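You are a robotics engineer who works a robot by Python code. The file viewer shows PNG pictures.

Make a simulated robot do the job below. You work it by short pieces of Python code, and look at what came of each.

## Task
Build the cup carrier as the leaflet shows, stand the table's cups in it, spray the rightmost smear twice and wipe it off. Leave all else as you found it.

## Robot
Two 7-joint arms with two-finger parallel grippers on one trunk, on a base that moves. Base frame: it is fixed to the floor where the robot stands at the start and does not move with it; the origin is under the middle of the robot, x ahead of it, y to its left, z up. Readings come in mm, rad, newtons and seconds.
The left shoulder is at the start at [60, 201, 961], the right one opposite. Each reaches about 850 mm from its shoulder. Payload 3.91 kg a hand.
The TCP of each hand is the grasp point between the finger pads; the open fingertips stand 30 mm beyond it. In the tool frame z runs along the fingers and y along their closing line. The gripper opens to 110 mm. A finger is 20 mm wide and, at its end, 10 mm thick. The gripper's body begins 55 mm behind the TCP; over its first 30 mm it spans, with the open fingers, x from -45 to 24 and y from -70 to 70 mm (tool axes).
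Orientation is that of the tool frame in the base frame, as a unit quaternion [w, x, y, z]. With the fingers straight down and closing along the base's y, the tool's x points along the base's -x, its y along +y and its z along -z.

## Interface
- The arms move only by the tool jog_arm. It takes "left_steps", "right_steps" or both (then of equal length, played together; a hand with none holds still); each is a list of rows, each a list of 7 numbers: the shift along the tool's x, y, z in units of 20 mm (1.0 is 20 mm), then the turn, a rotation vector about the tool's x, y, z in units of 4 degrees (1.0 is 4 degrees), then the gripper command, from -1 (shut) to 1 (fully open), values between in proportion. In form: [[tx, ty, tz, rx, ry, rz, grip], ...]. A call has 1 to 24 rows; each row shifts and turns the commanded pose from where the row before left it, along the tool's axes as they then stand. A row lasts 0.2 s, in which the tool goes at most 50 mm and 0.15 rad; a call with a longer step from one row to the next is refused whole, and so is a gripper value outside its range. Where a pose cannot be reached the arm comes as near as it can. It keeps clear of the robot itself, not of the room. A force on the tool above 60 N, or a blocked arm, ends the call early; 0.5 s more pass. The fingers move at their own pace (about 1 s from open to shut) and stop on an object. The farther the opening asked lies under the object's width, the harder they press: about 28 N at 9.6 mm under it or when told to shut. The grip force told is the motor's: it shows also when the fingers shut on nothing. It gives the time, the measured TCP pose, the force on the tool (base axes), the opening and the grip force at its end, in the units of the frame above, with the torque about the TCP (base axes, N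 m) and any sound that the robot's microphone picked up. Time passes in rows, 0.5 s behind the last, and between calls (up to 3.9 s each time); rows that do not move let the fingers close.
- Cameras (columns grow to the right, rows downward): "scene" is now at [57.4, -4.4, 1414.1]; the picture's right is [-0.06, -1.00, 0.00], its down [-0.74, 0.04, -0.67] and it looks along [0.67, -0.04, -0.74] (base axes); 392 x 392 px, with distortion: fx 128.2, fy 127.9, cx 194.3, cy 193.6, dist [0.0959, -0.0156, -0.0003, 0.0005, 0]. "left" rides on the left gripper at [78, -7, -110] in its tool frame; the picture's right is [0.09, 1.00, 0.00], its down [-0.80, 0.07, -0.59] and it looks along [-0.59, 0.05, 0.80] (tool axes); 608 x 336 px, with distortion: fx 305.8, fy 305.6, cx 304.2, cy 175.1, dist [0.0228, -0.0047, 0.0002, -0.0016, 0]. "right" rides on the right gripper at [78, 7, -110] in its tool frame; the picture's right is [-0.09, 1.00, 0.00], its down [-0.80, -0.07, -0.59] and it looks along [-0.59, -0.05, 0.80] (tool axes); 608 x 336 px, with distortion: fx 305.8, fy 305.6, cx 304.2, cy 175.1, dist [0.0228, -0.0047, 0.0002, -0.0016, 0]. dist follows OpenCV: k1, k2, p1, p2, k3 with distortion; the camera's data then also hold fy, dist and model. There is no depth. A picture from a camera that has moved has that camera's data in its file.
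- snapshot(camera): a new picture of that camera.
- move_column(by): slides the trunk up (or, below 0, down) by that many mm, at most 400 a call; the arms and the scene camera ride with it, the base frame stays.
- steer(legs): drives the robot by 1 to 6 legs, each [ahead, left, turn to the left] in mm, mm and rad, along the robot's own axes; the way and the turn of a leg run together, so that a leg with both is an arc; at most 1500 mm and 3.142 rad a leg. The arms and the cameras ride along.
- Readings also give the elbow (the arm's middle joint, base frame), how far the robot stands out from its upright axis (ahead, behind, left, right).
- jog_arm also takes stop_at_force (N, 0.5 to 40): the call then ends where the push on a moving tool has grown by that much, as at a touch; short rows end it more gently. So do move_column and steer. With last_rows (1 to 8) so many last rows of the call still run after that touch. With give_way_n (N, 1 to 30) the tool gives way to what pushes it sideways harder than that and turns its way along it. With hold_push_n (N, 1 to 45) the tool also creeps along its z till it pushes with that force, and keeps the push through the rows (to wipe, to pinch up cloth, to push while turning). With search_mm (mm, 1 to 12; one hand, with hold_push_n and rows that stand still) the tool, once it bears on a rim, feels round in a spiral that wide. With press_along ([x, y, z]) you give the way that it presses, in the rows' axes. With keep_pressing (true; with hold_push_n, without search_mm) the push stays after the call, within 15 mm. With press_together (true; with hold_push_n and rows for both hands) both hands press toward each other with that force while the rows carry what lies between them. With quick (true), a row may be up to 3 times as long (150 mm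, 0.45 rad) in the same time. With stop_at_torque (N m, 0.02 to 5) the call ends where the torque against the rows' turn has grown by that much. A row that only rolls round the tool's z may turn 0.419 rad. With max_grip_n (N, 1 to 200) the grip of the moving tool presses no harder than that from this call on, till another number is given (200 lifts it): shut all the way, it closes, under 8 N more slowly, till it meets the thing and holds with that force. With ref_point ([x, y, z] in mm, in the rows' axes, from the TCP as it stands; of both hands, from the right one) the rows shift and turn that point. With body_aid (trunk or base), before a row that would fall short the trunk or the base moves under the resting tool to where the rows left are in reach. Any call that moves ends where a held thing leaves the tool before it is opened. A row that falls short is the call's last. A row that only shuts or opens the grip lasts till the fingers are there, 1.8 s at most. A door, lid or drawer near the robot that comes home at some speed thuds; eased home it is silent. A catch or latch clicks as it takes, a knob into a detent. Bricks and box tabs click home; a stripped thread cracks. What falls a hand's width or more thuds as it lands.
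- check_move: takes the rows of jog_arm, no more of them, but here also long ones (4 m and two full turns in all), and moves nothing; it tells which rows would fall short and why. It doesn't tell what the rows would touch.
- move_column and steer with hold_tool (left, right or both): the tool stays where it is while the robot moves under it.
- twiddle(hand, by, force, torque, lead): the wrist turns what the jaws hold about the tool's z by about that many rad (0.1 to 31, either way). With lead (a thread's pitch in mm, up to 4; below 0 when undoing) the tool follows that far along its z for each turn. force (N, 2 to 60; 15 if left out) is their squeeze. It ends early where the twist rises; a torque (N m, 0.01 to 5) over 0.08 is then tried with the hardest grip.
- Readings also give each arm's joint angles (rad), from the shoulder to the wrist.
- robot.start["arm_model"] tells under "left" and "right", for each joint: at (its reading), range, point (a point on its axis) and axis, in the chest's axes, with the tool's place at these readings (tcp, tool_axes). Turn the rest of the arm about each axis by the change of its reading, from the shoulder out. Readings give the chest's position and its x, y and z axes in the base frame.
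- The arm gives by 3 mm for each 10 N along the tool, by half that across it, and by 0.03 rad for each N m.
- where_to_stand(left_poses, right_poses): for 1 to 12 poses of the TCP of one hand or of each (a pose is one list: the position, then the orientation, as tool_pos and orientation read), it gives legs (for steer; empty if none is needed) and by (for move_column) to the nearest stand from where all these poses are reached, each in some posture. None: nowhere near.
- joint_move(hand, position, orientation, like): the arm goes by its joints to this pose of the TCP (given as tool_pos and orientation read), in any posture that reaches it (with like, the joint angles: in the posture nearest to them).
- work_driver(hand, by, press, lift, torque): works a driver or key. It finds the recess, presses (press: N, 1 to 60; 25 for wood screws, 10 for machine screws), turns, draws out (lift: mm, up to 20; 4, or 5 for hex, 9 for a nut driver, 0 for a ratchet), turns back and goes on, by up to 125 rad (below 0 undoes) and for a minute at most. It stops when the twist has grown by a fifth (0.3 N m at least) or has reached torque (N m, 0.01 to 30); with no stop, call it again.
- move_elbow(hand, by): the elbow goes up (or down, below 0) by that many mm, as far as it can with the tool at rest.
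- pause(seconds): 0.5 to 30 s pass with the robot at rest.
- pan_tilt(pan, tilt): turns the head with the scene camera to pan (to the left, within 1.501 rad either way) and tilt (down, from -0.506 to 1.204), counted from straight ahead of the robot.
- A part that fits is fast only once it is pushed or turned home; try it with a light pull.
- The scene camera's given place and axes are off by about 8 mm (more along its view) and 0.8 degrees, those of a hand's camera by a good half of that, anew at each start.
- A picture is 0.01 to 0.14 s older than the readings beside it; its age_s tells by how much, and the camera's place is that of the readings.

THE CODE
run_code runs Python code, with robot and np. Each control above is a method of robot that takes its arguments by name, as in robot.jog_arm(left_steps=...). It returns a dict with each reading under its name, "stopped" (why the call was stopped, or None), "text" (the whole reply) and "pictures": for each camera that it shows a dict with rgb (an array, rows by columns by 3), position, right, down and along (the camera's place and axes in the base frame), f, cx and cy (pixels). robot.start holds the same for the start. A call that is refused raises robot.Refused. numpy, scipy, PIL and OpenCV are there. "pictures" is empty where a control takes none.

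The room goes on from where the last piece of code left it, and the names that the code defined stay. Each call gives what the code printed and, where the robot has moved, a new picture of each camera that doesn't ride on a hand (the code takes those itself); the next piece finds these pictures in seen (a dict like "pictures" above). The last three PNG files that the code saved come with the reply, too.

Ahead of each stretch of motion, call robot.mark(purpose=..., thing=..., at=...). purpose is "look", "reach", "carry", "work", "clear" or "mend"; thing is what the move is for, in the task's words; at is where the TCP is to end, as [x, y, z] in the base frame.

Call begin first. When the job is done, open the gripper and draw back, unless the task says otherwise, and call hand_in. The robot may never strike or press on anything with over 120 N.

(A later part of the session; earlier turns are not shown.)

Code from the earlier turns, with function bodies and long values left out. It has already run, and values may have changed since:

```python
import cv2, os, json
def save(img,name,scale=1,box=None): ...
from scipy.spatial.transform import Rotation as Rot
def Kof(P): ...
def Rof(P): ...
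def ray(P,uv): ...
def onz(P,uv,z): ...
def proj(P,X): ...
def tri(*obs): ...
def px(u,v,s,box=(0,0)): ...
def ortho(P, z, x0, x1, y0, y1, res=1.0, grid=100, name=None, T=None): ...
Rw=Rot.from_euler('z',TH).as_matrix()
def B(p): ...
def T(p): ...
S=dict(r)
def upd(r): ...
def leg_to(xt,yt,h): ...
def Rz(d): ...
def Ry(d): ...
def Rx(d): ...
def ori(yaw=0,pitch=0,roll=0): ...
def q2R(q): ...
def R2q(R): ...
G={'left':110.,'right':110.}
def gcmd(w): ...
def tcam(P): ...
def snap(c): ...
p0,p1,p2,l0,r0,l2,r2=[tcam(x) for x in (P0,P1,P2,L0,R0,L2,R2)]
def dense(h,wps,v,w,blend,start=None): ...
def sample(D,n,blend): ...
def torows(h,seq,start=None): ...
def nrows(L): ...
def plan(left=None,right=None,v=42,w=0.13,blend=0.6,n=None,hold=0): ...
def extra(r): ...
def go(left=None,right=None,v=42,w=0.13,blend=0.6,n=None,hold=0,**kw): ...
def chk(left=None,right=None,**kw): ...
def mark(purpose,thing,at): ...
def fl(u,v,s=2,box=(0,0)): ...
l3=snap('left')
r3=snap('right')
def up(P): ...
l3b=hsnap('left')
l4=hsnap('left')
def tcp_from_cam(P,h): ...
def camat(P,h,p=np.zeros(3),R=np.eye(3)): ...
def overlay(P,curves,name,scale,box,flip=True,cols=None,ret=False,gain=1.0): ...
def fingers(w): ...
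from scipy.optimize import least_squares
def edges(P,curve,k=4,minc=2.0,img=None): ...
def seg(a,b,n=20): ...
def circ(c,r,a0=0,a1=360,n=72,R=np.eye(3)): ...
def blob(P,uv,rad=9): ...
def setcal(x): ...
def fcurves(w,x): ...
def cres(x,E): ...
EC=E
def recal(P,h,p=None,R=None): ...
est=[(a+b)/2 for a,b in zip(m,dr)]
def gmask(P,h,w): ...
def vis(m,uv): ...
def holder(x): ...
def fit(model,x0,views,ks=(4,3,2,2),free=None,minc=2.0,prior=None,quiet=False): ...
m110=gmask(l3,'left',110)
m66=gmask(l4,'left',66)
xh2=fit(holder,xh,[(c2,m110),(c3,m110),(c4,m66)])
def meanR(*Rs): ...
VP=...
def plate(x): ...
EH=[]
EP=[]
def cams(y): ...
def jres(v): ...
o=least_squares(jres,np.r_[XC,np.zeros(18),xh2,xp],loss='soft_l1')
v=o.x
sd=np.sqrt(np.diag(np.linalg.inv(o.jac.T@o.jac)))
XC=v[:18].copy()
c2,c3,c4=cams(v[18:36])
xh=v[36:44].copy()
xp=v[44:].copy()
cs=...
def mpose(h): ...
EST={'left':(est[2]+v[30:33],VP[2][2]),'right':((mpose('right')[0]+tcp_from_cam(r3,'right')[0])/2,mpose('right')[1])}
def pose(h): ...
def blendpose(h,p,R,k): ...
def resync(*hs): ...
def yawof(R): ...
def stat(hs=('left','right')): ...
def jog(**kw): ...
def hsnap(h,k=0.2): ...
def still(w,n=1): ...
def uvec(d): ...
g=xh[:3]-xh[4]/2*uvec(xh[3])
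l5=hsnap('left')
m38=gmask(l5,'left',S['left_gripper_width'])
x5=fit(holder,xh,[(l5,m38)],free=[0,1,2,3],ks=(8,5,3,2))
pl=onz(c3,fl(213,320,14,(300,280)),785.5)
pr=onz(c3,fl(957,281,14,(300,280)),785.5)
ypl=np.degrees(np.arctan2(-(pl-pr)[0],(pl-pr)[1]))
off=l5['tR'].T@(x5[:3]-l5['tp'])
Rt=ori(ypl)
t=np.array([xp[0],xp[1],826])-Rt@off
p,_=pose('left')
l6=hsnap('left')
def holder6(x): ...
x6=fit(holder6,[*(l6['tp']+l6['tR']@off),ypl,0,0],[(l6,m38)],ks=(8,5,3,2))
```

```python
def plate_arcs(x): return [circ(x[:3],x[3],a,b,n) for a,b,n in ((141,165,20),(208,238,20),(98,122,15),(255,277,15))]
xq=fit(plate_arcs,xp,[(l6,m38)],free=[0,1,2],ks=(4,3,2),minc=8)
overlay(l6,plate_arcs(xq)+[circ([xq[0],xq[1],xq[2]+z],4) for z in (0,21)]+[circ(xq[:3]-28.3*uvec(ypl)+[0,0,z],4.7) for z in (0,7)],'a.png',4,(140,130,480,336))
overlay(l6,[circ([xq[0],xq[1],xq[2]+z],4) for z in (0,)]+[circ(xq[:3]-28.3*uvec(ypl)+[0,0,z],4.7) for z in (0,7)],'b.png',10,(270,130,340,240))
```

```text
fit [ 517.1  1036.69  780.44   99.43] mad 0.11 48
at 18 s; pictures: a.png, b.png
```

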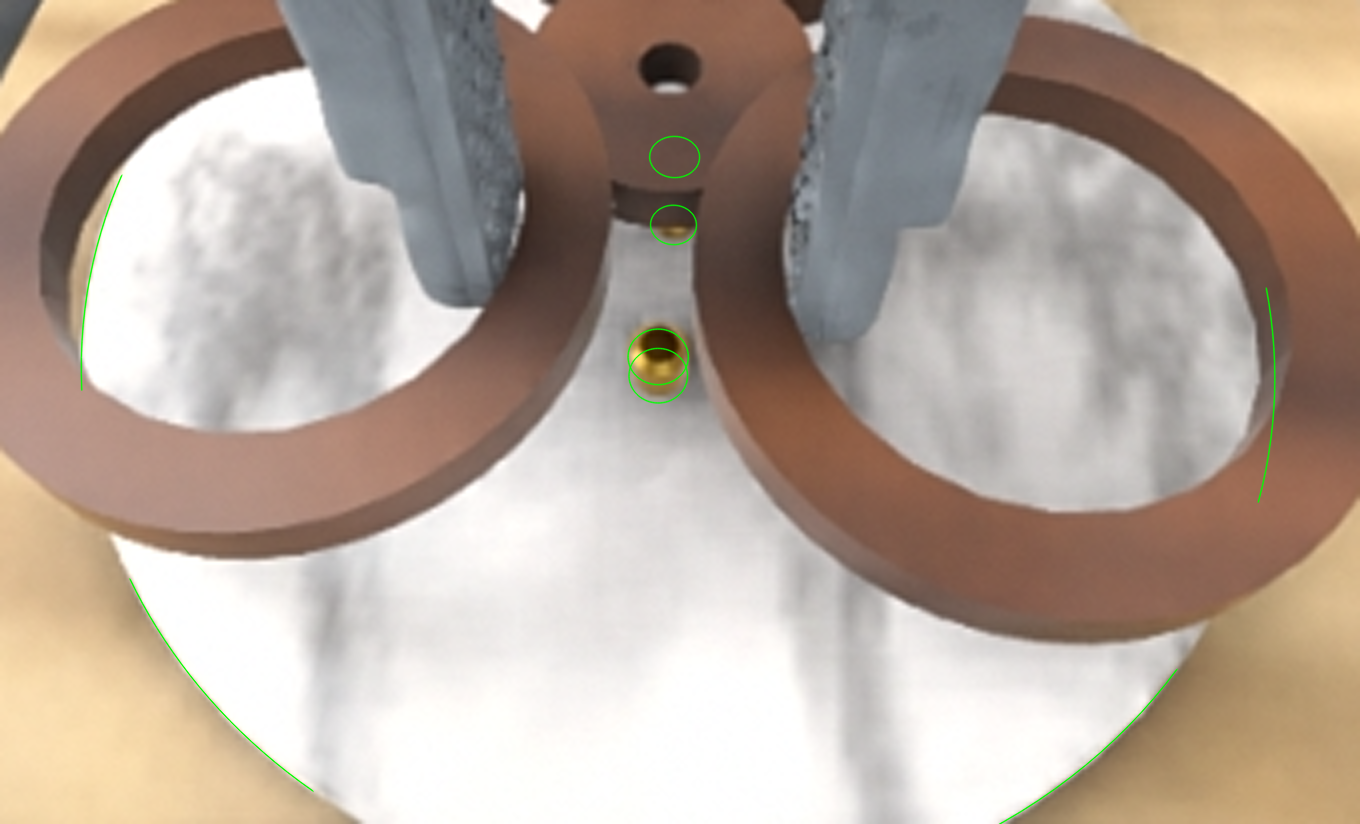

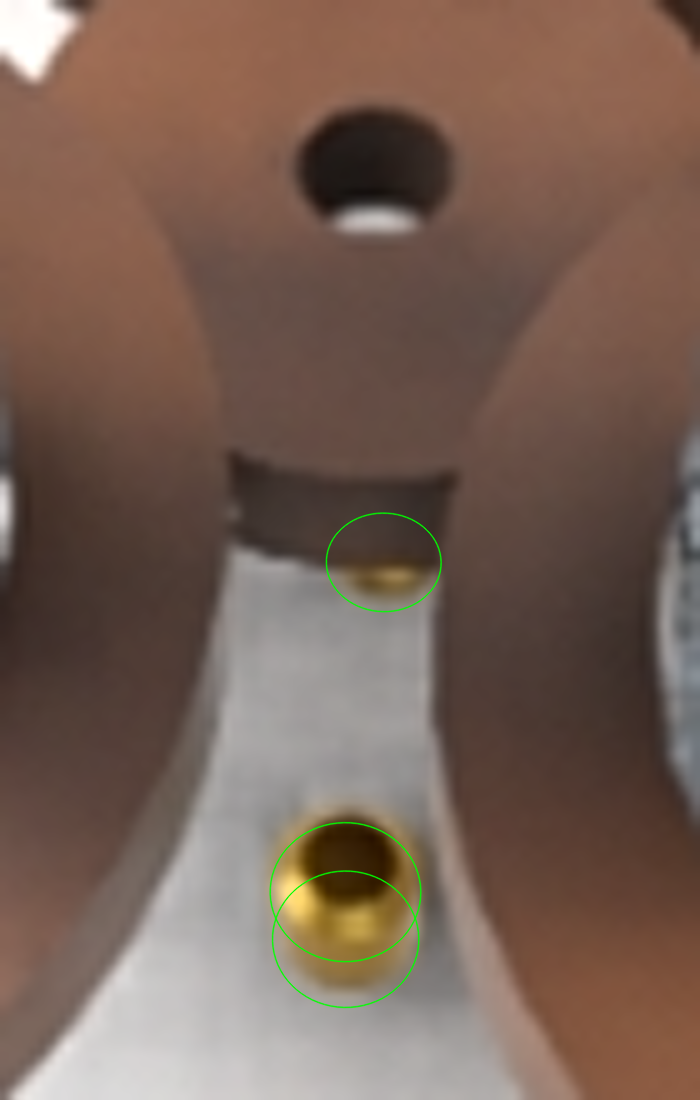

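```python
p,R=pose('left');d=np.array([517.6-x6[0],1036.65-x6[1],0])
go(left=[(p+d+[0,0,-8],Rt,0),(p+d+[0,0,-38],Rt,0)],v=3,stop_at_force=5)
l7=hsnap('left')
x7=fit(holder6,[*(l7['tp']+l7['tR']@off),ypl,0,0],[(l7,m38)],ks=(8,5,3,2));print(l7['tR'].T@(x7[:3]-l7['tp']))
save(up(l7),'a.png',3,(70,90,540,336))
```

```text
>> left joints allow a turn about the tool's z of: [4.363, -3.84]
  >> stopped in row 15 (left hand): the force on the tool changed by as much as was asked; the commanded pose now lies on the row's line, as far along as the tool got
left p [ 488.5 1033.9  815.4] est [ 488.5 1033.9  815.4] z [-0.     0.002 -1.   ] yaw 8.7 w 36.6 gf 27.7 F [ 0.8  0.  -0.5] Tq [-0.05  0.02 -0.02] q [-0.124, 0.387, 0.035, 2.192, -0.574, 0.702, 0.785]
t 21.1 stopped stopped in row 15 (left hand): the force on the tool changed by as much as was asked; the commanded pose now lies on the row's line, as far along as the tool got chest [135.7 860.  960.9]
fit [ 515.9  1037.68  791.46    8.73    0.19   -0.2 ] mad 0.24 237
[-27.903  -0.034  24.345]
at 21 s; pictures: scene, a.png
```

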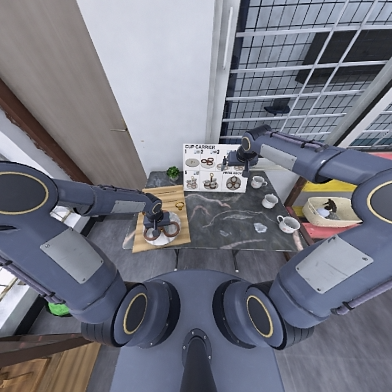

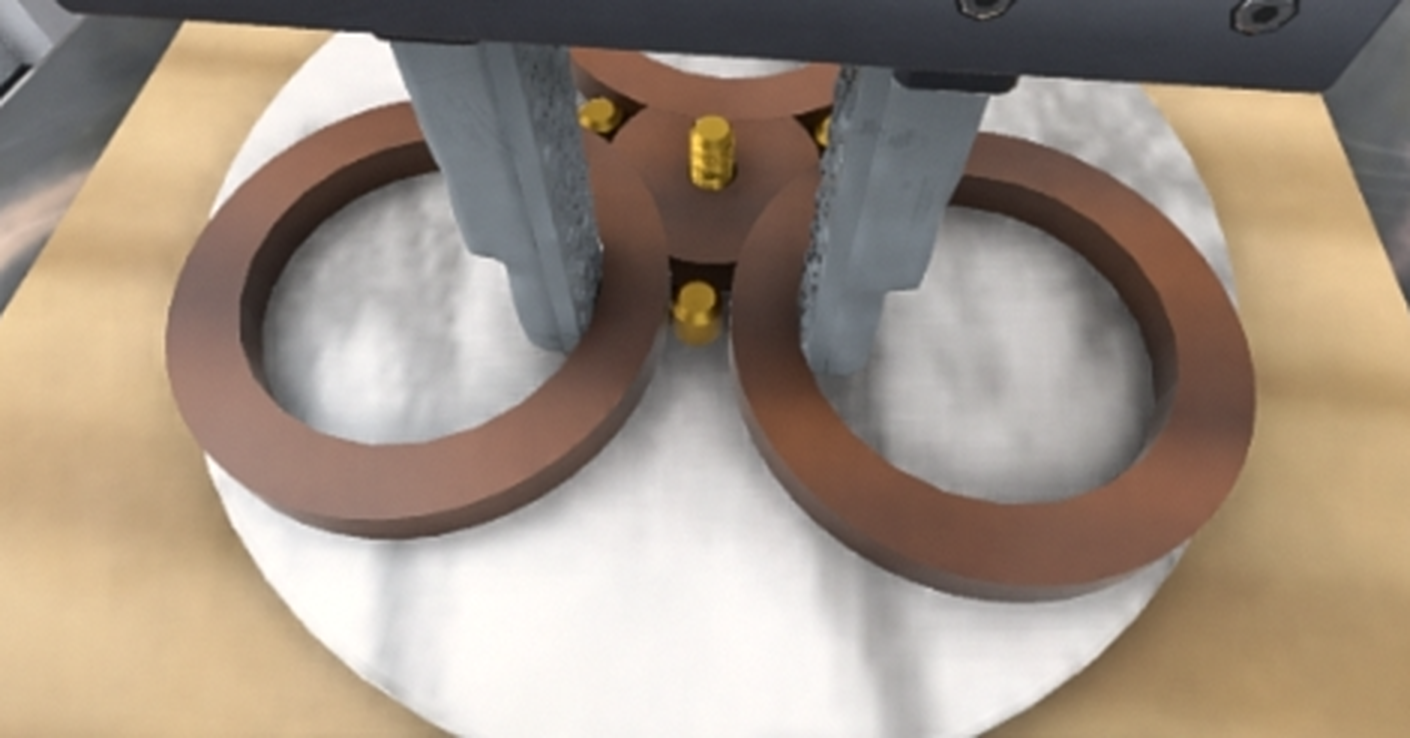

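```python
def plate_arcs2(x): return [circ(x[:3],x[3],a,b,n) for a,b,n in ((141,170,20),(208,238,20),(60,90,15),(285,315,15))]
xq=fit(plate_arcs2,xp,[(l7,m38)],free=[0,1,2],ks=(4,3,2),minc=8)
save(up(l7),'a.png',12,(260,110,350,210))
save(up(l3),'b.png',16,(190,140,240,185))
print(up(l7).shape)
```

```text
fit [ 515.77 1037.99  780.64   99.43] mad 0.23 45
(336, 608, 3)
at 21 s; pictures: a.png, b.png
```

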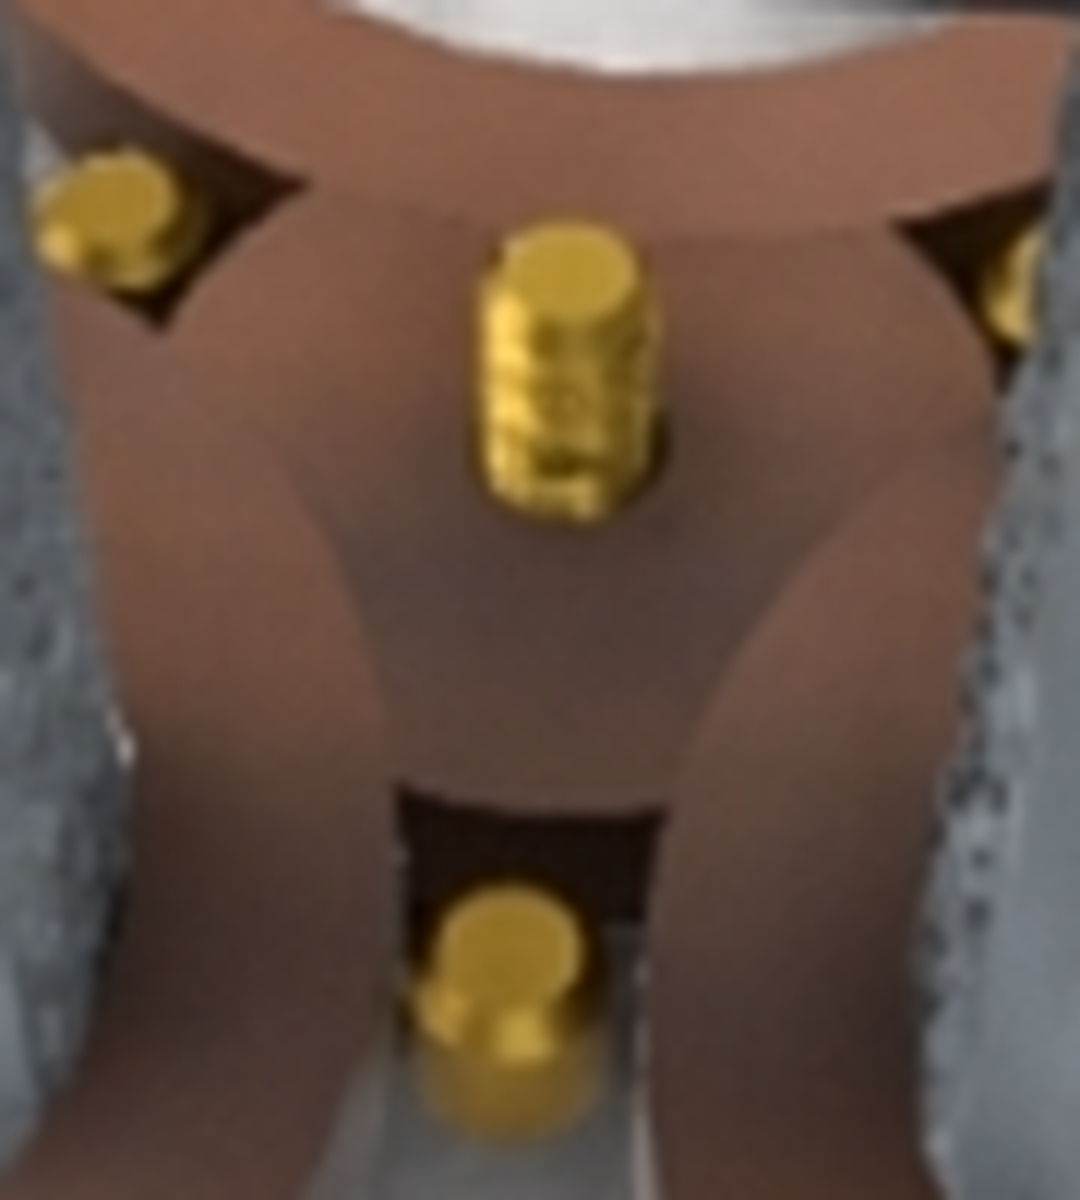

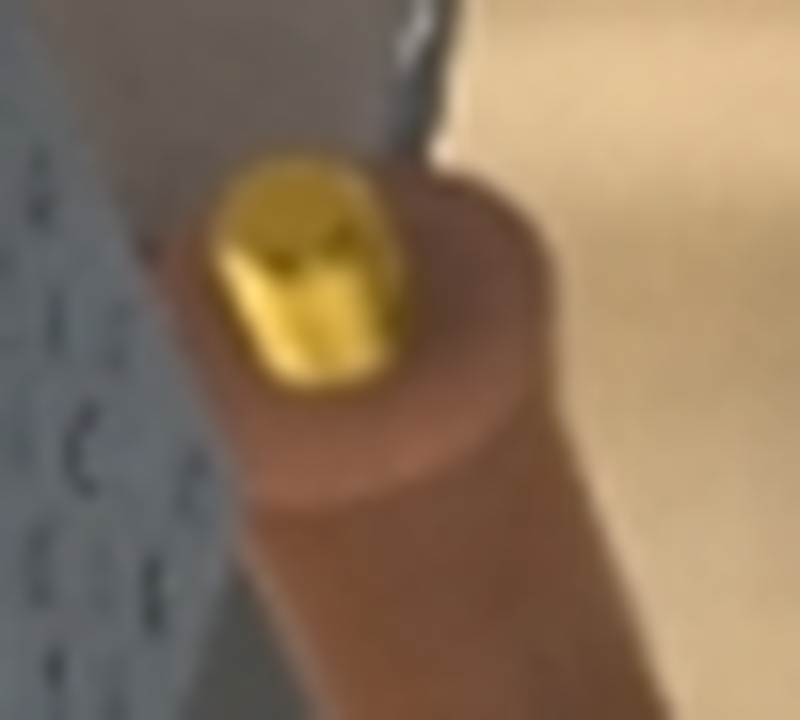

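```python
for z in (768,770,772): print(onz(c3,fl(320,773,6,(185,95)),z))
o,d=ray(c3,fl(290,207,16,(190,140)));f=onz(c3,fl(320,773,6,(185,95)),770)
s=np.dot((f-o)[:2],d[:2])/np.dot(d[:2],d[:2]);print('stud top',o+s*d)
o,d=ray(c3,fl(335,335,16,(190,140)));s=np.dot((f-o)[:2],d[:2])/np.dot(d[:2],d[:2]);print('shoulder',o+s*d)
o,d=ray(l7,fl(568,272,12,(260,110)));s=np.dot((x7[:3]-o)[:2],d[:2])/np.dot(d[:2],d[:2]);print('plate stud top',o+s*d)
ims=[snap('left')['rgb'].astype(float) for _ in range(6)]
save(np.mean(ims,0).astype('u1')[::-1,::-1],'a.png',24,(290,122,326,160))
overlay(c3,[circ([f[0],f[1],z],r) for z,r in ((770,10),(782,11),(890,11),(898,4))],'b.png',10,(180,135,270,245))
```

```text
[ 603.375 1155.211  768.   ]
[ 602.517 1154.656  770.   ]
[ 601.66  1154.102  772.   ]
stud top [ 602.266 1155.043  901.007]
shoulder [ 602.048 1155.375  890.7  ]
plate stud top [ 515.87  1037.797  803.597]
at 21 s; pictures: a.png, b.png
```

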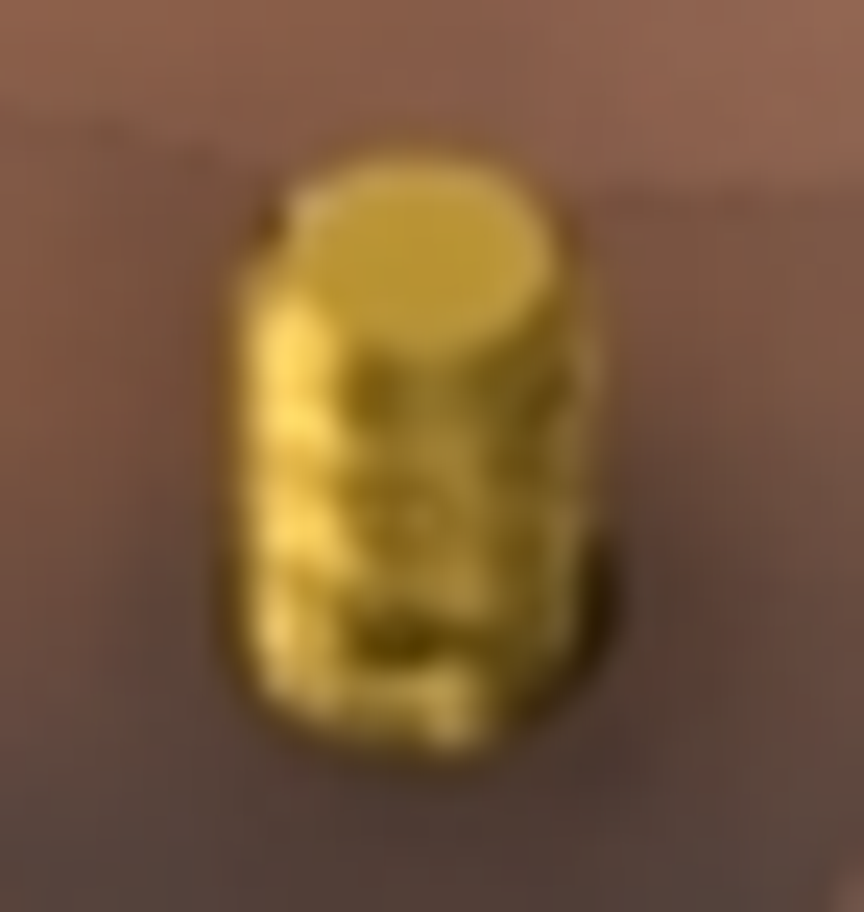

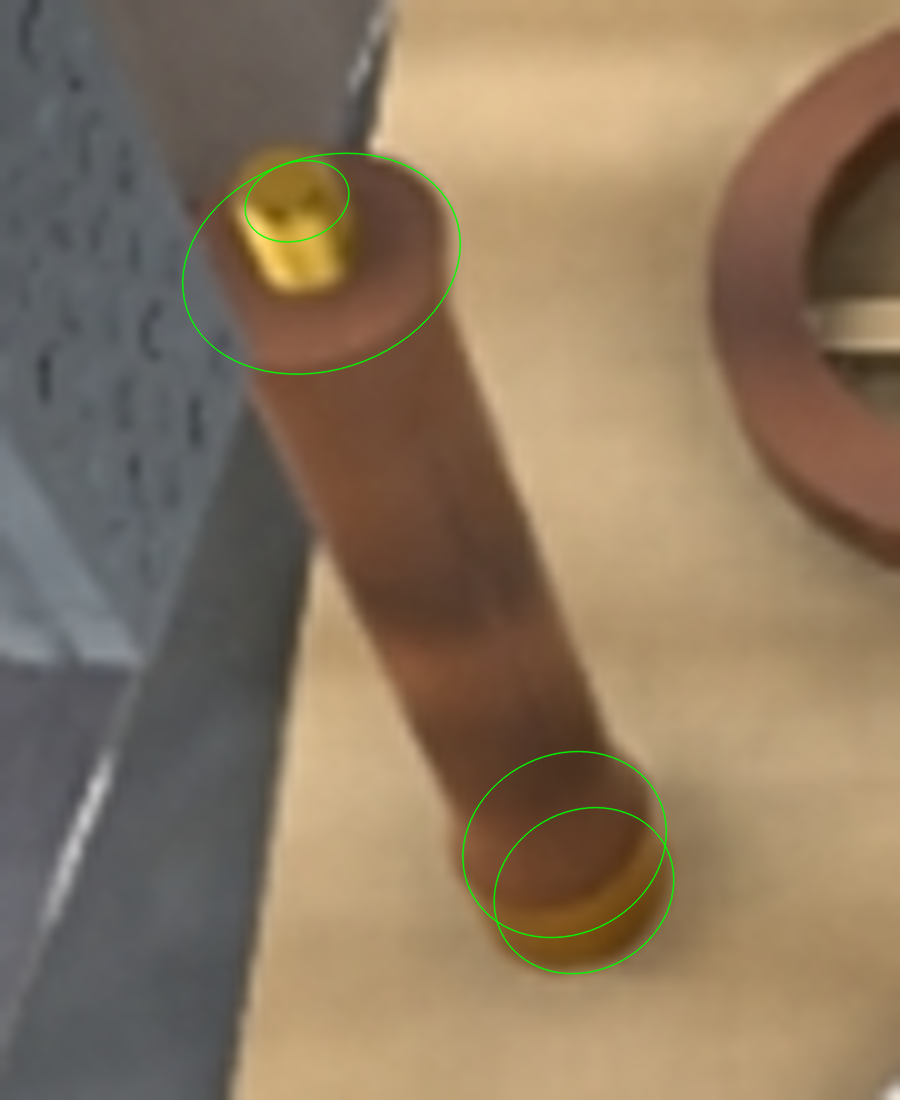

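```python
STUD=np.array([516.2,1037.5,791.0])
p,R=pose('left')
mark('clear','ring holder',p+[0,0,50])
jog(left_steps=still(54))
mark('reach','post',[602,1155,942])
go(left=[(p+[0,0,40],None,None,30),([545,1095,942],Rt),([602,1155,942],Rt)])
l8=hsnap('left')
overlay(l8,[circ([f[0],f[1],z],r) for z,r in ((770,9.5),(782,10.5),(891,10),(901,3))],'a.png',6,(210,100,400,290))
save(up(l8),'b.png',2)
```

```text
>> left_mean force: [-0.21, -0.09, 0.28]
  >> right_mean force: [0.11, -0.25, -0.27]
  >> left joints allow a turn about the tool's z of: [4.363, -3.84]
left p [ 488.6 1032.7  816.4] est [ 488.4 1033.3  816. ] z [-0.002  0.002 -1.   ] yaw 8.7 w 54.3 gf 0.0 F [ 0.7 -0.  -0.3] Tq [ 0.01 -0.01  0.01] q [-0.122, 0.389, 0.035, 2.19, -0.574, 0.703, 0.784]
t 22.1 stopped None chest [135.6 860.  960.9]
  >> left joints allow a turn about the tool's z of: [3.491, -2.967]
left p [ 602.8 1155.9  942.7] est [ 602.2 1155.2  942.2] z [-0.002 -0.    -1.   ] yaw 8.7 w 54.3 gf 0.0 F [-0.7 -0.2  0.7] Tq [ 0.02 -0.    0.02] q [0.073, 0.339, 0.007, 1.585, -0.374, 1.22, 0.223]
t 24.2 stopped None chest [135.7 860.2 960.9]
at 24 s; pictures: scene, a.png, b.png
```

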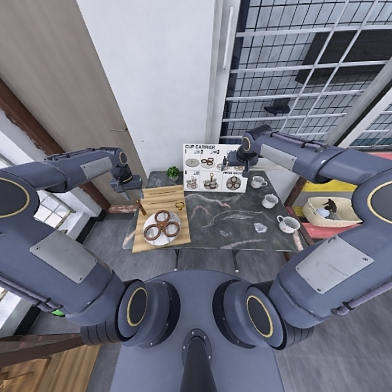

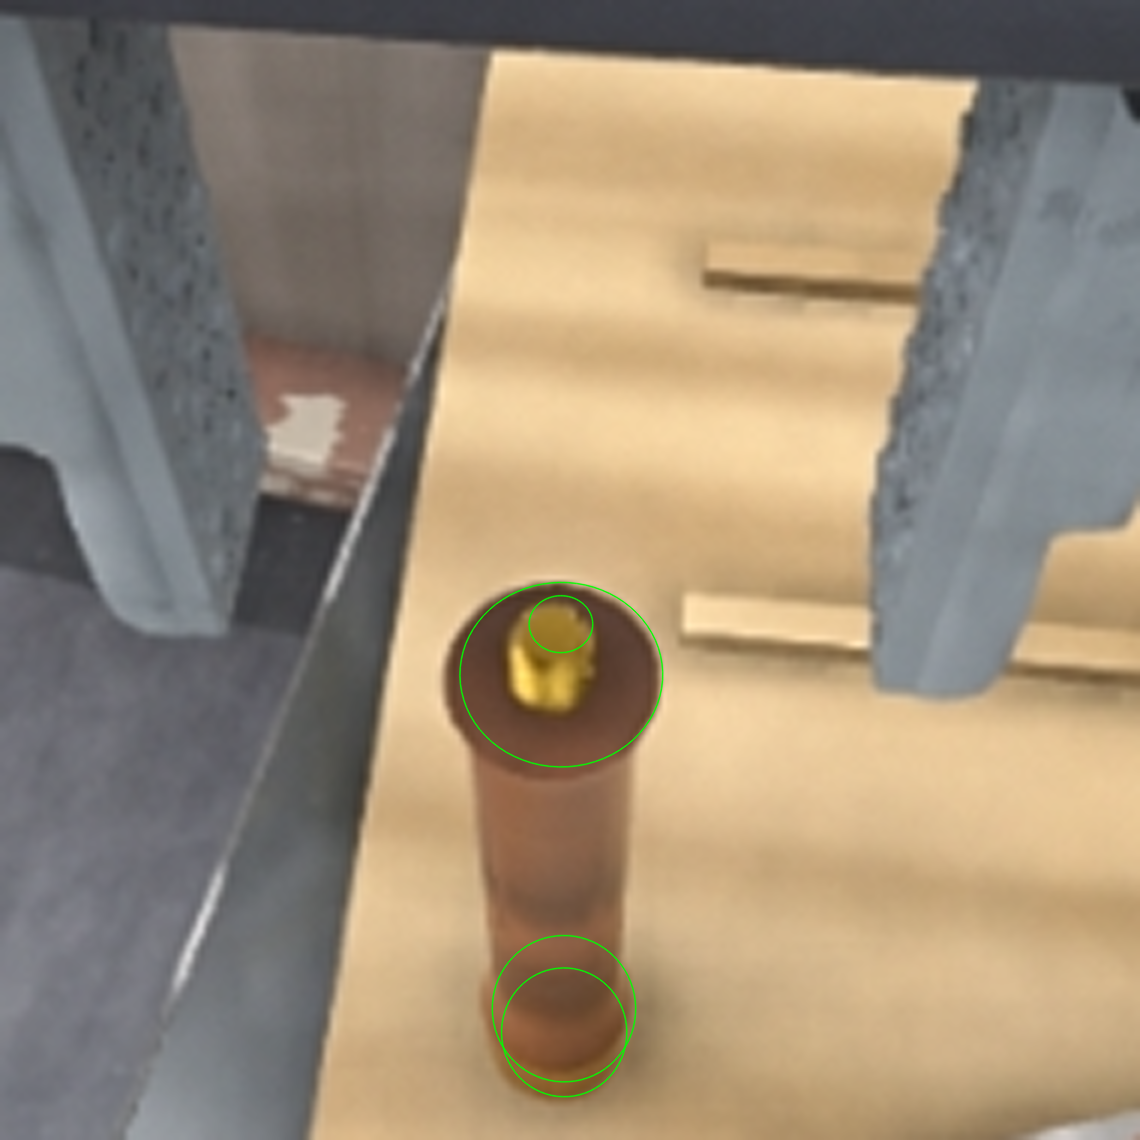

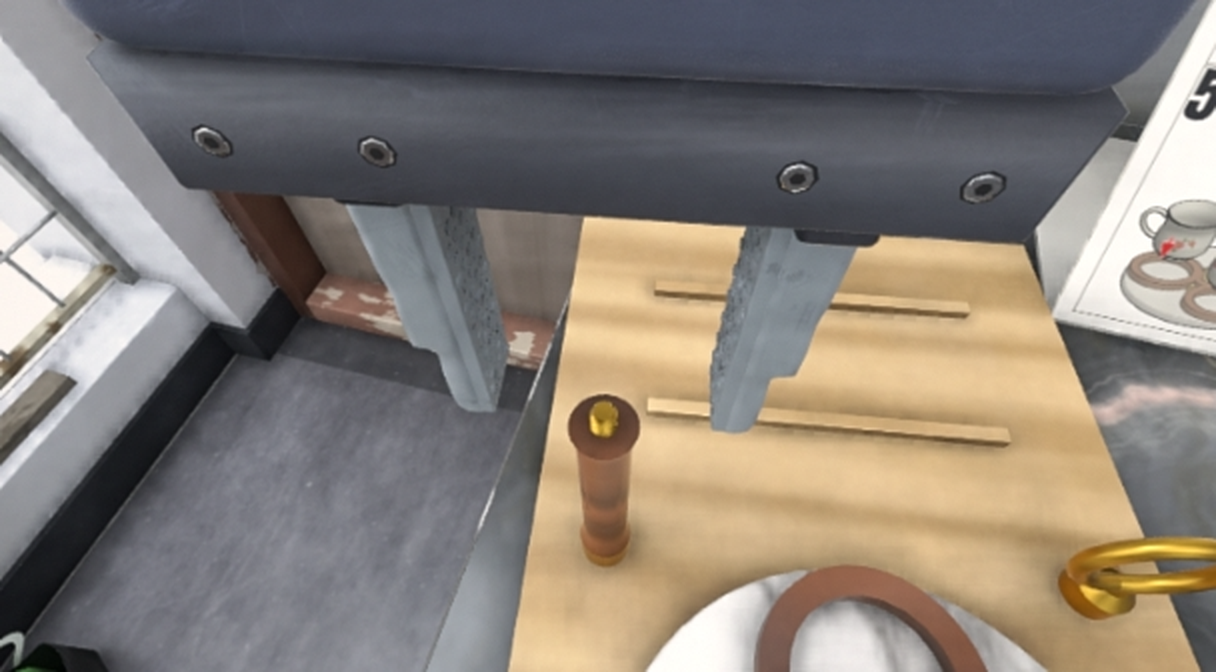

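```python
def sil(P,c,r,z0,z1,n=20,ax=None):
    a=np.array([0,0,1.]) if ax is None else ax
    c=np.array(c,float);d=c-P['position'];d-=a*np.dot(d,a);D=np.linalg.norm(d);d/=D;s=np.cross(a,d);k=r/D
    return [seg(c+a*z0+o,c+a*z1+o,n) for o in (r*(sg*s*np.sqrt(1-k*k)-d*k) for sg in (1,-1))]
def az(P,c): d=P['position']-np.array(c);return np.degrees(np.arctan2(d[1],d[0]))
def post(x,P):
    c=np.array(x[:3]);a=az(P,c)
    return [circ(c,x[3],a+80,a+280,30),circ([x[0],x[1],x[5]],x[6],a-70,a+70,15)]+sil(P,c,x[4],-15,-85)
m54=gmask(l8,'left',54)
xs=fit(post,[602,1155.5,891,10.5,8.8,770,10],[(l8,m54),(c3,m110)],ks=(3,2,1.5),prior=lambda x:[(x[5]-770)/2,(x[6]-10)/0.5])
overlay(l8,post(xs,l8),'a.png',9,(265,185,340,290))
print(pose('left')[0])
```

```text
fit [ 602.76 1155.7   888.65   10.76    8.76  770.26   10.54] mad 0.23 154
[ 602.299 1154.987  942.69 ]
at 24 s; pictures: a.png
```

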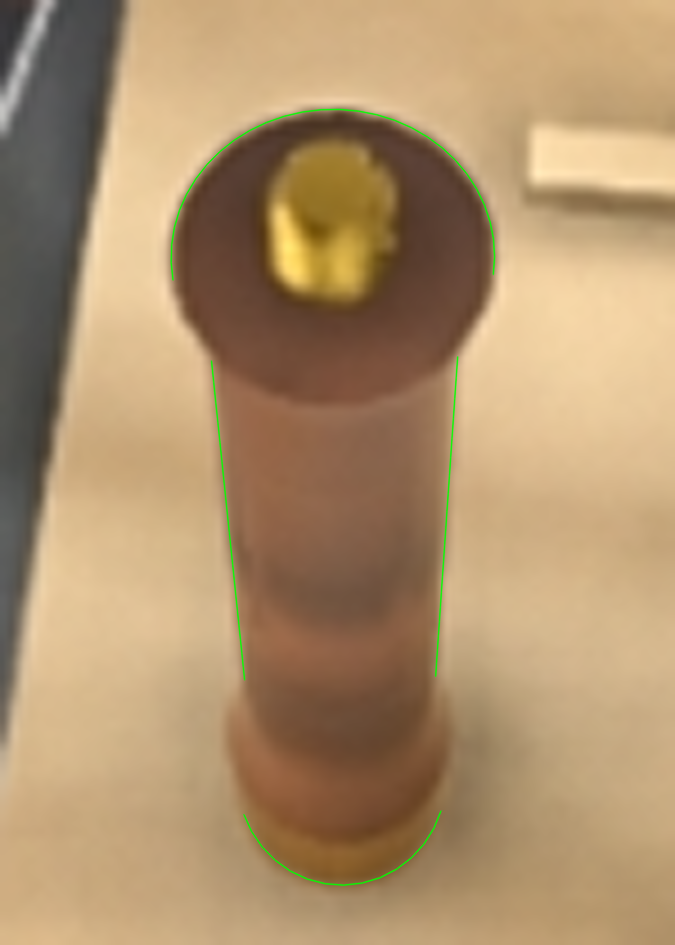

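```python
g=np.array([xs[0]-0.2,xs[1],872.]);mark('reach','post',g)
go(left=[(g,Rt,36)],v=22)
l9a=hsnap('left');xs9a=fit(post,xs,[(l9a,gmask(l9a,'left',36))],ks=(4,2,1.5),free=[0,1,2,5])
jog(left_steps=still(0))
l9=hsnap('left');m20=gmask(l9,'left',24)
overlay(l9,post(xs9a,l9),'a.png',6,(220,95,390,270));print(pose('left')[0])
```

```text
>> left joints allow a turn about the tool's z of: [3.491, -3.84]
left p [ 604.2 1155.4  871.6] est [ 603.  1155.6  871.9] z [ 0.    -0.002 -1.   ] yaw 8.6 w 35.3 gf 0.1 F [-0.2  0.3  0.4] Tq [-0.01  0.01 -0.02] q [0.113, 0.435, -0.023, 1.684, -0.4, 1.009, 0.237]
t 25.8 stopped None chest [135.8 860.2 960.9]
fit [ 601.82 1155.97  889.48   10.76    8.76  770.13   10.54] mad 0.05 77
  >> left_mean force: [0.26, 0.5, 0.01]
  >> right_mean force: [0.11, -0.45, -0.22]
  >> left joints allow a turn about the tool's z of: [3.491, -3.84]
left p [ 604.4 1155.1  870.9] est [ 603.5 1155.7  871.8] z [ 0.    -0.002 -1.   ] yaw 8.6 w 20.5 gf 27.9 F [ 0.1 -0.2 -0.5] Tq [ 0.   -0.01  0.  ] q [0.112, 0.435, -0.021, 1.684, -0.4, 1.011, 0.239]
t 26.4 stopped None chest [135.8 860.2 960.9]
[ 603.663 1155.541  872.179]
at 26 s; pictures: scene, a.png
```

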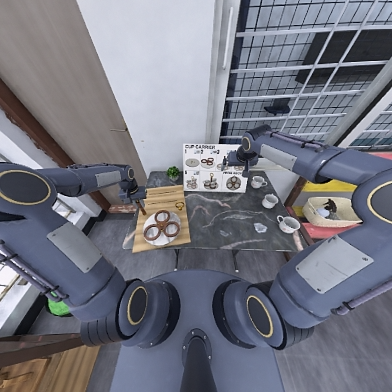

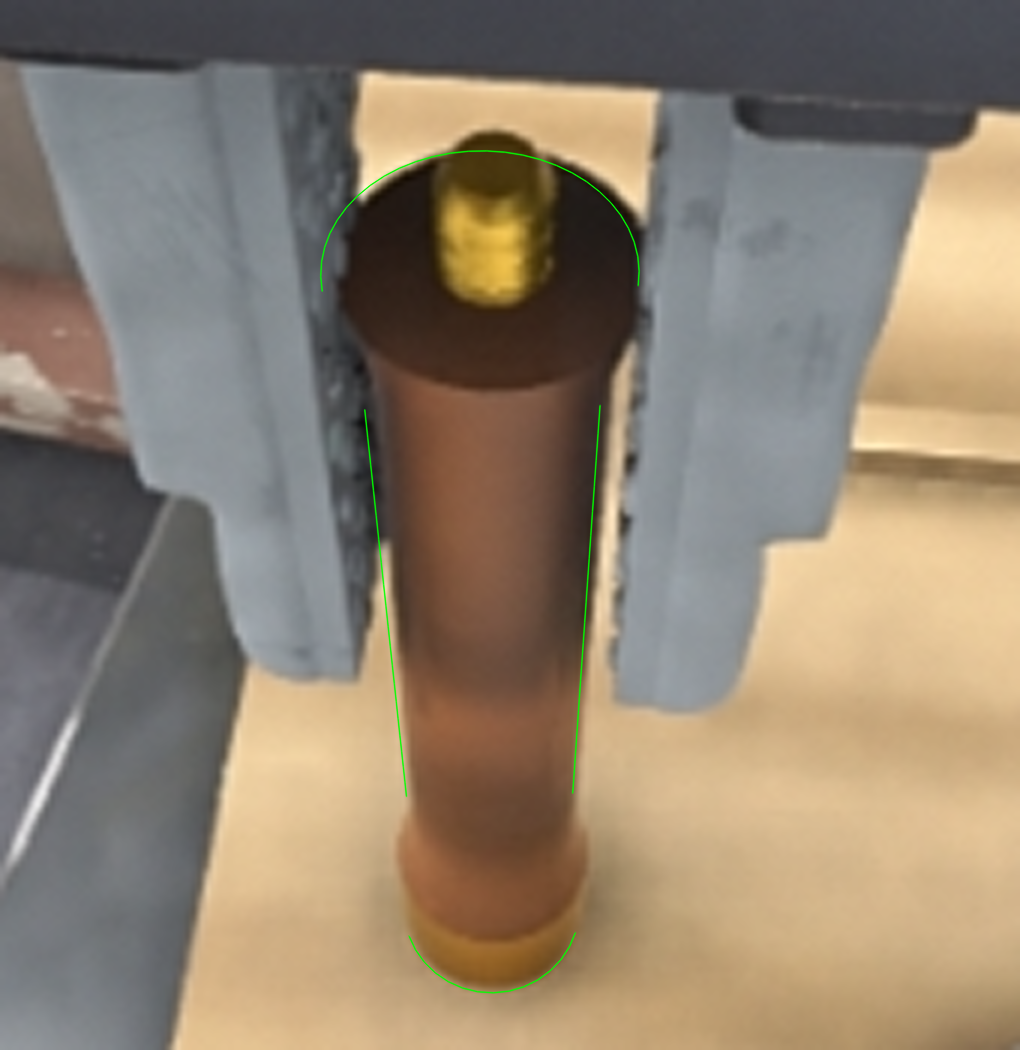

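```python
def post2(x,P):
    top=np.array(x[:3]);bot=np.array(x[3:6]);ax=(top-bot)/np.linalg.norm(top-bot);a=az(P,top)
    return [circ(top,xs[3],a+130,a+230,20),circ(top,xs[3],a-45,a+45,15),circ(bot,xs[6],a-70,a+70,25)]+sil(P,top,xs[4],-45,-90,ax=ax)
def fitpost(P,top,bot):
    x=fit(post2,np.r_[P['tp']+P['tR']@top,P['tp']+P['tR']@bot],[(P,None)],ks=(4,2,1.5),free=[0,1,3,4])
    return x,P['tR'].T@(x[:3]-P['tp']),P['tR'].T@(x[3:]-P['tp'])
x9,ptop,pbot=fitpost(l9,np.array([1,0,-17.3]),np.array([1,0,102.]));print(ptop,pbot)
p,R=pose('left');t=STUD+[0,0,24]-Rt@pbot
mark('carry','post',t-[0,0,14])
go(left=[(p+[0,0,45],None,None,22),(t+[10,14,18],Rt),(t,Rt,None,14)],v=28)
l10=hsnap('left');x10,ptop,pbot=fitpost(l10,ptop,pbot);print(ptop,pbot)
mp=m20.copy();cv2.fillConvexPoly(mp,cv2.convexHull(proj(l10,np.vstack([circ(x10[:3],13),circ(x10[3:],13)])).astype(np.int32)),1)
h10=fit(holder,[*STUD,ypl,*xh[4:]],[(l10,mp)],free=[0,1,2,3])
overlay(l10,holder(h10)+post2(x10,l10),'a.png',5,(170,95,440,336))
```

```text
fit [ 602.38 1155.13  889.48  602.19 1155.86  770.18] mad 0.01 97
[  1.332  -0.241 -17.3  ] [  1.369   0.692 101.999]
  >> left joints allow a turn about the tool's z of: [4.363, -2.443]
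left p [ 518.8 1036.7  915.8] est [ 517.9 1036.9  916.7] z [ 0.002  0.    -1.   ] yaw 8.6 w 20.5 gf 28.0 F [ 0.2 -0.4  0.3] Tq [ 0.06 -0.04  0.  ] q [-0.159, 0.23, 0.079, 1.976, -0.415, 1.058, 0.621]
t 28.9 stopped None chest [135.5 860.1 960.9]
fit [ 516.82 1036.62  934.17  516.84 1037.64  814.87] mad 0.22 96
[  1.315  -0.272 -17.299] [  1.236   0.736 101.999]
fit [ 516.19 1035.48  793.14    8.72   55.95   42.94   31.13    4.27] mad 0.03 227
at 29 s; pictures: scene, a.png
```

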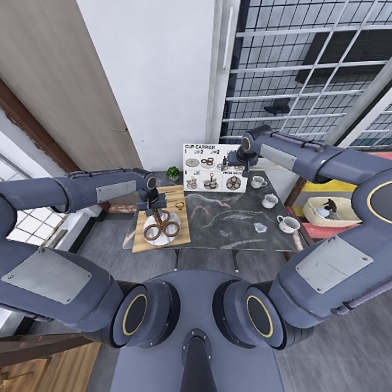

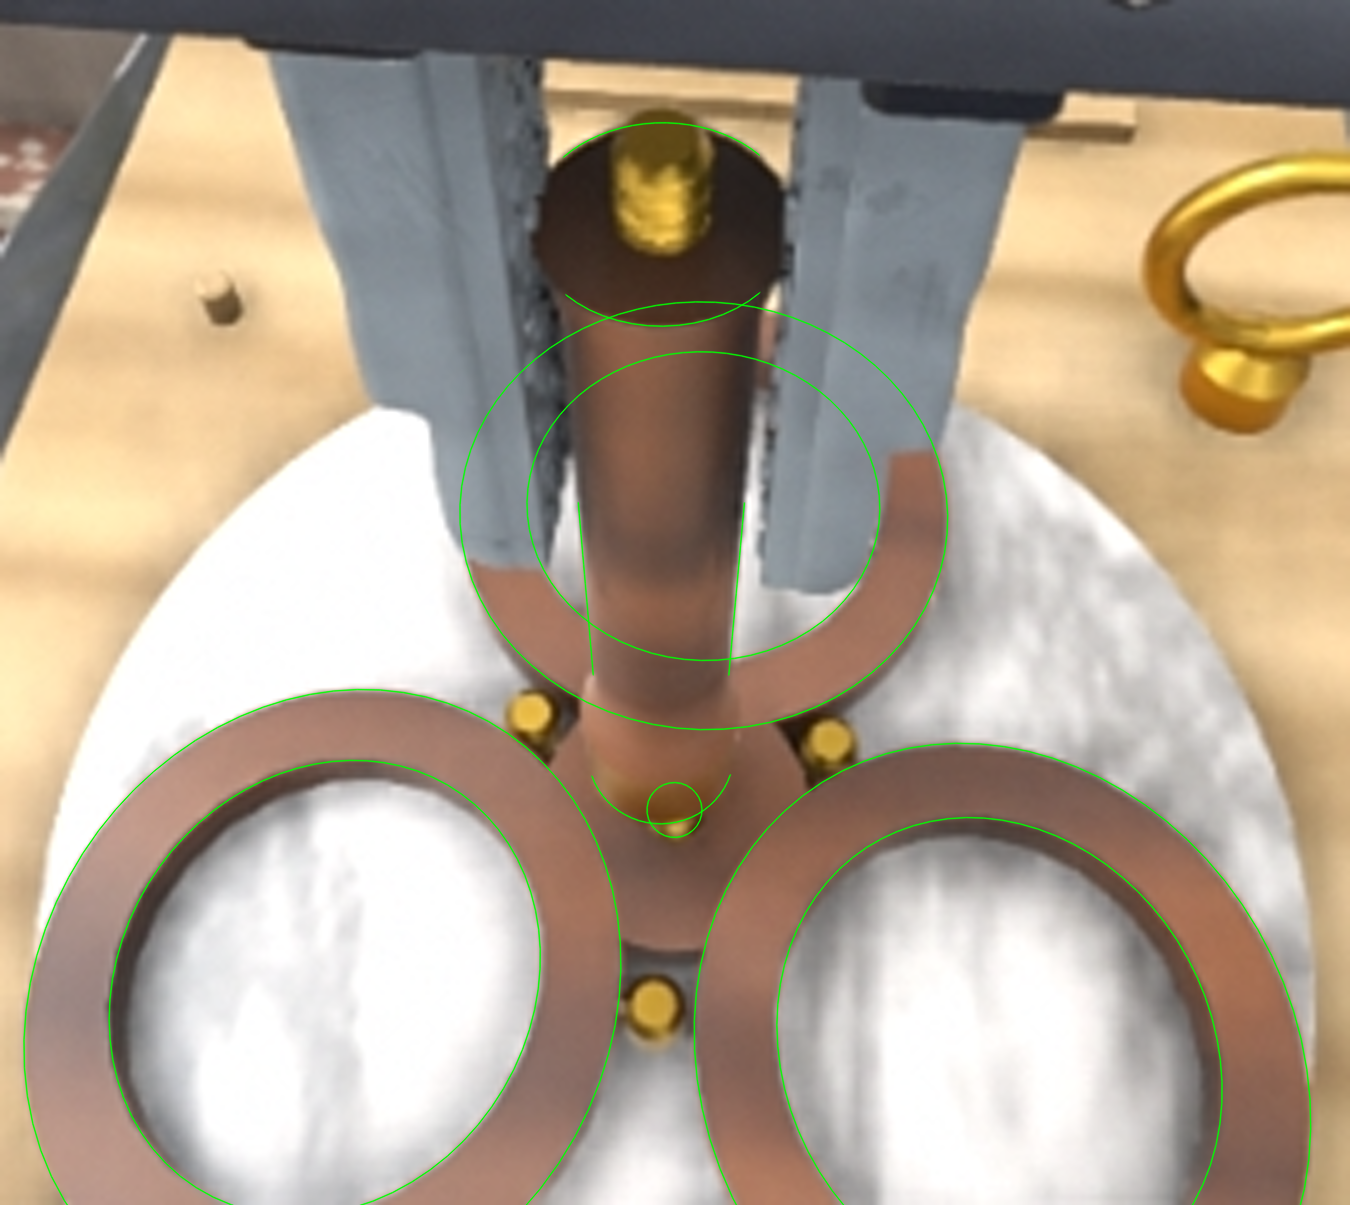

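```python
p,R=pose('left');d=np.array([h10[0]-x10[3]+0.1,h10[1]-x10[4],0]);print(d)
go(left=[(p+d+[0,0,-5],R,0),(p+d+[0,0,-24],R,0)],v=2,stop_at_force=4)
def look_post():
    global ptop,pbot
    P=hsnap('left');x,ptop,pbot=fitpost(P,ptop,pbot)
    h=fit(holder,[*STUD,ypl,*xh[4:]],[(P,mp)],free=[0,1,2,3],ks=(6,4,3,2))
    print('post in tool',ptop,pbot,'foot-hub',x[3:]-h[:3],'hub in tool',P['tR'].T@(h[:3]-P['tp']))
    save(up(P),'a.png',5,(170,95,440,336));return P,x,h
l11,x11,h11=look_post()
```

```text
[-0.55  -2.163  0.   ]
  >> left joints allow a turn about the tool's z of: [3.84, -2.443]
  >> stopped in row 7 (left hand): the force on the tool changed by as much as was asked; the commanded pose now lies on the row's line, as far along as the tool got
left p [ 516.9 1035.2  907.4] est [ 516.9 1035.2  907.4] z [ 0.002  0.    -1.   ] yaw 8.6 w 20.5 gf 27.5 F [-0.5 -0.2 -0.4] Tq [-0.01  0.02 -0.03] q [-0.162, 0.244, 0.079, 1.991, -0.422, 1.031, 0.639]
t 30.7 stopped stopped in row 7 (left hand): the force on the tool changed by as much as was asked; the commanded pose now lies on the row's line, as far along as the tool got chest [135.5 860.1 960.9]
fit [ 515.67 1034.49  925.06  515.63 1035.42  805.76] mad 0.2 96
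fit [ 516.24 1037.21  791.74    8.65   55.95   42.94   31.13    4.27] mad 0.05 232
post in tool [  1.313  -0.175 -17.299] [  1.378   0.752 101.999] foot-hub [-0.611 -1.786 14.022] hub in tool [  0.528   2.428 116.022]
at 31 s; pictures: scene, a.png
```

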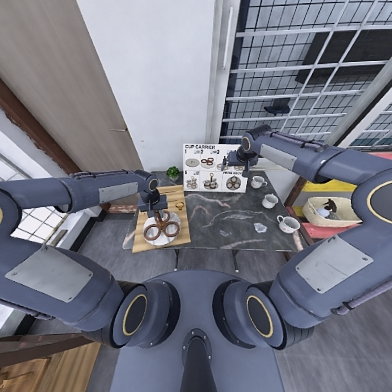

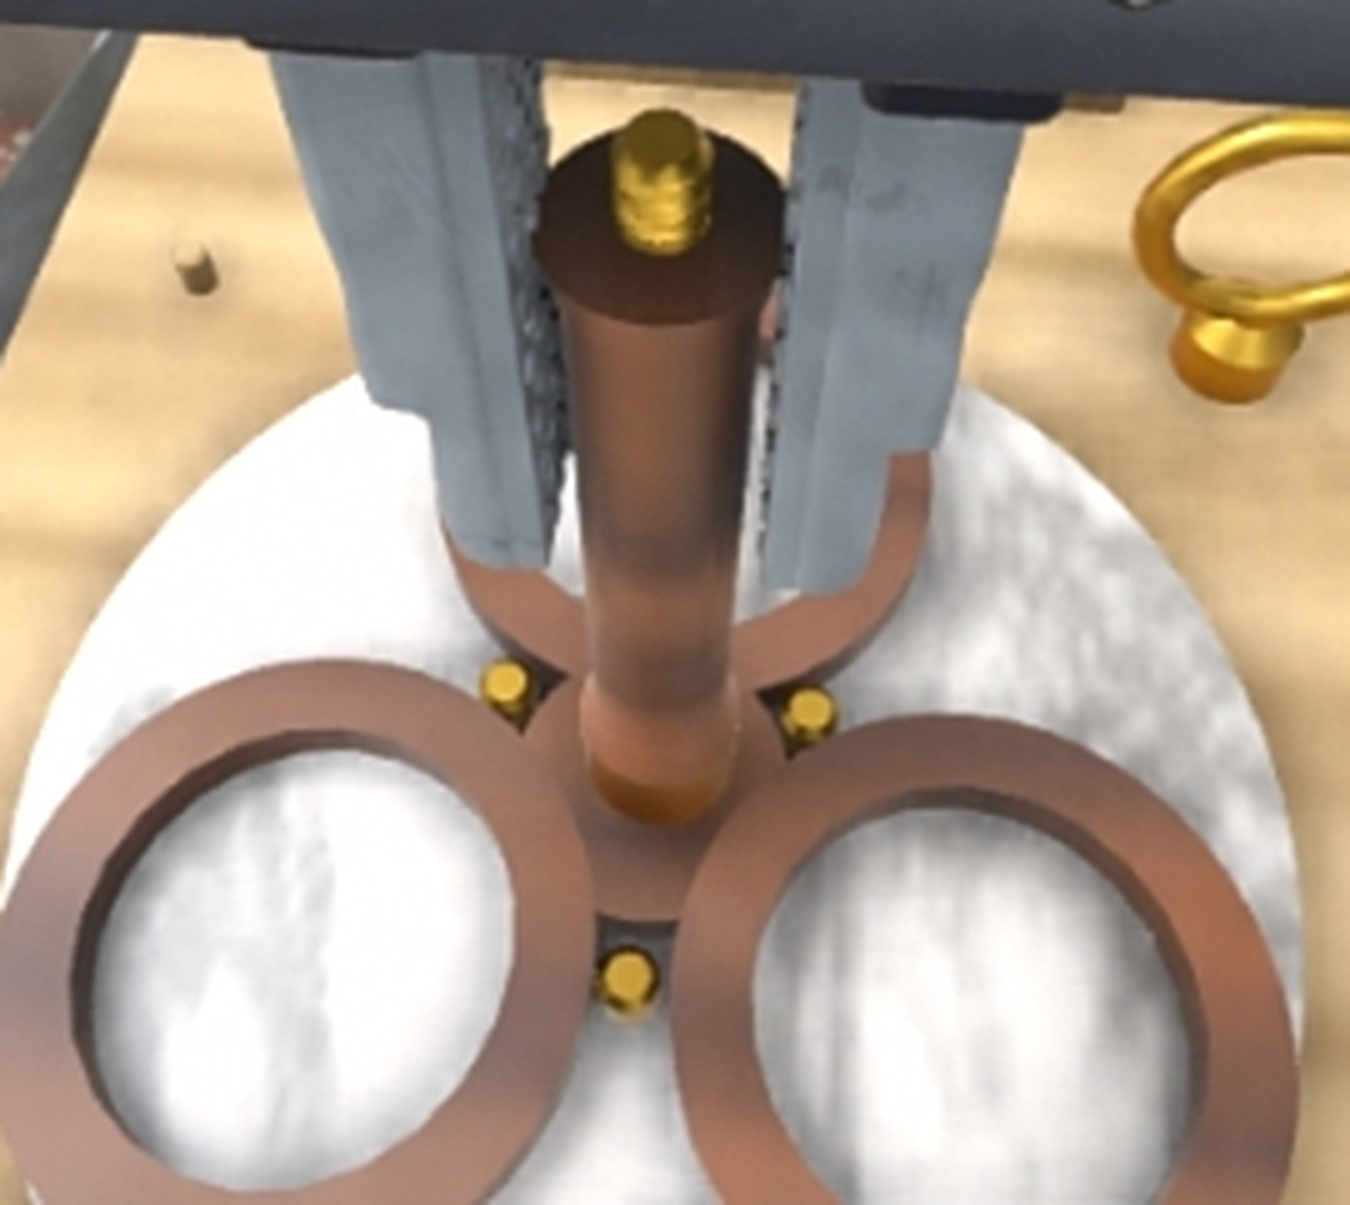

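```python
l11,x11,h11=look_post();print(l11['age_s'],l10['age_s'],l11['raw'][0])
```

```text
fit [ 515.74 1034.23  925.36  515.68 1035.2   806.06] mad 0.04 95
fit [ 516.26 1036.96  792.03    8.61   55.95   42.94   31.13    4.27] mad 0.05 231
post in tool [  1.326  -0.206 -17.299] [  1.358   0.778 101.999] foot-hub [-0.587 -1.751 14.023] hub in tool [  0.531   2.425 116.023]
0.028 0.026 [ 517.344 1033.703  909.227]
at 31 s; pictures: a.png
```

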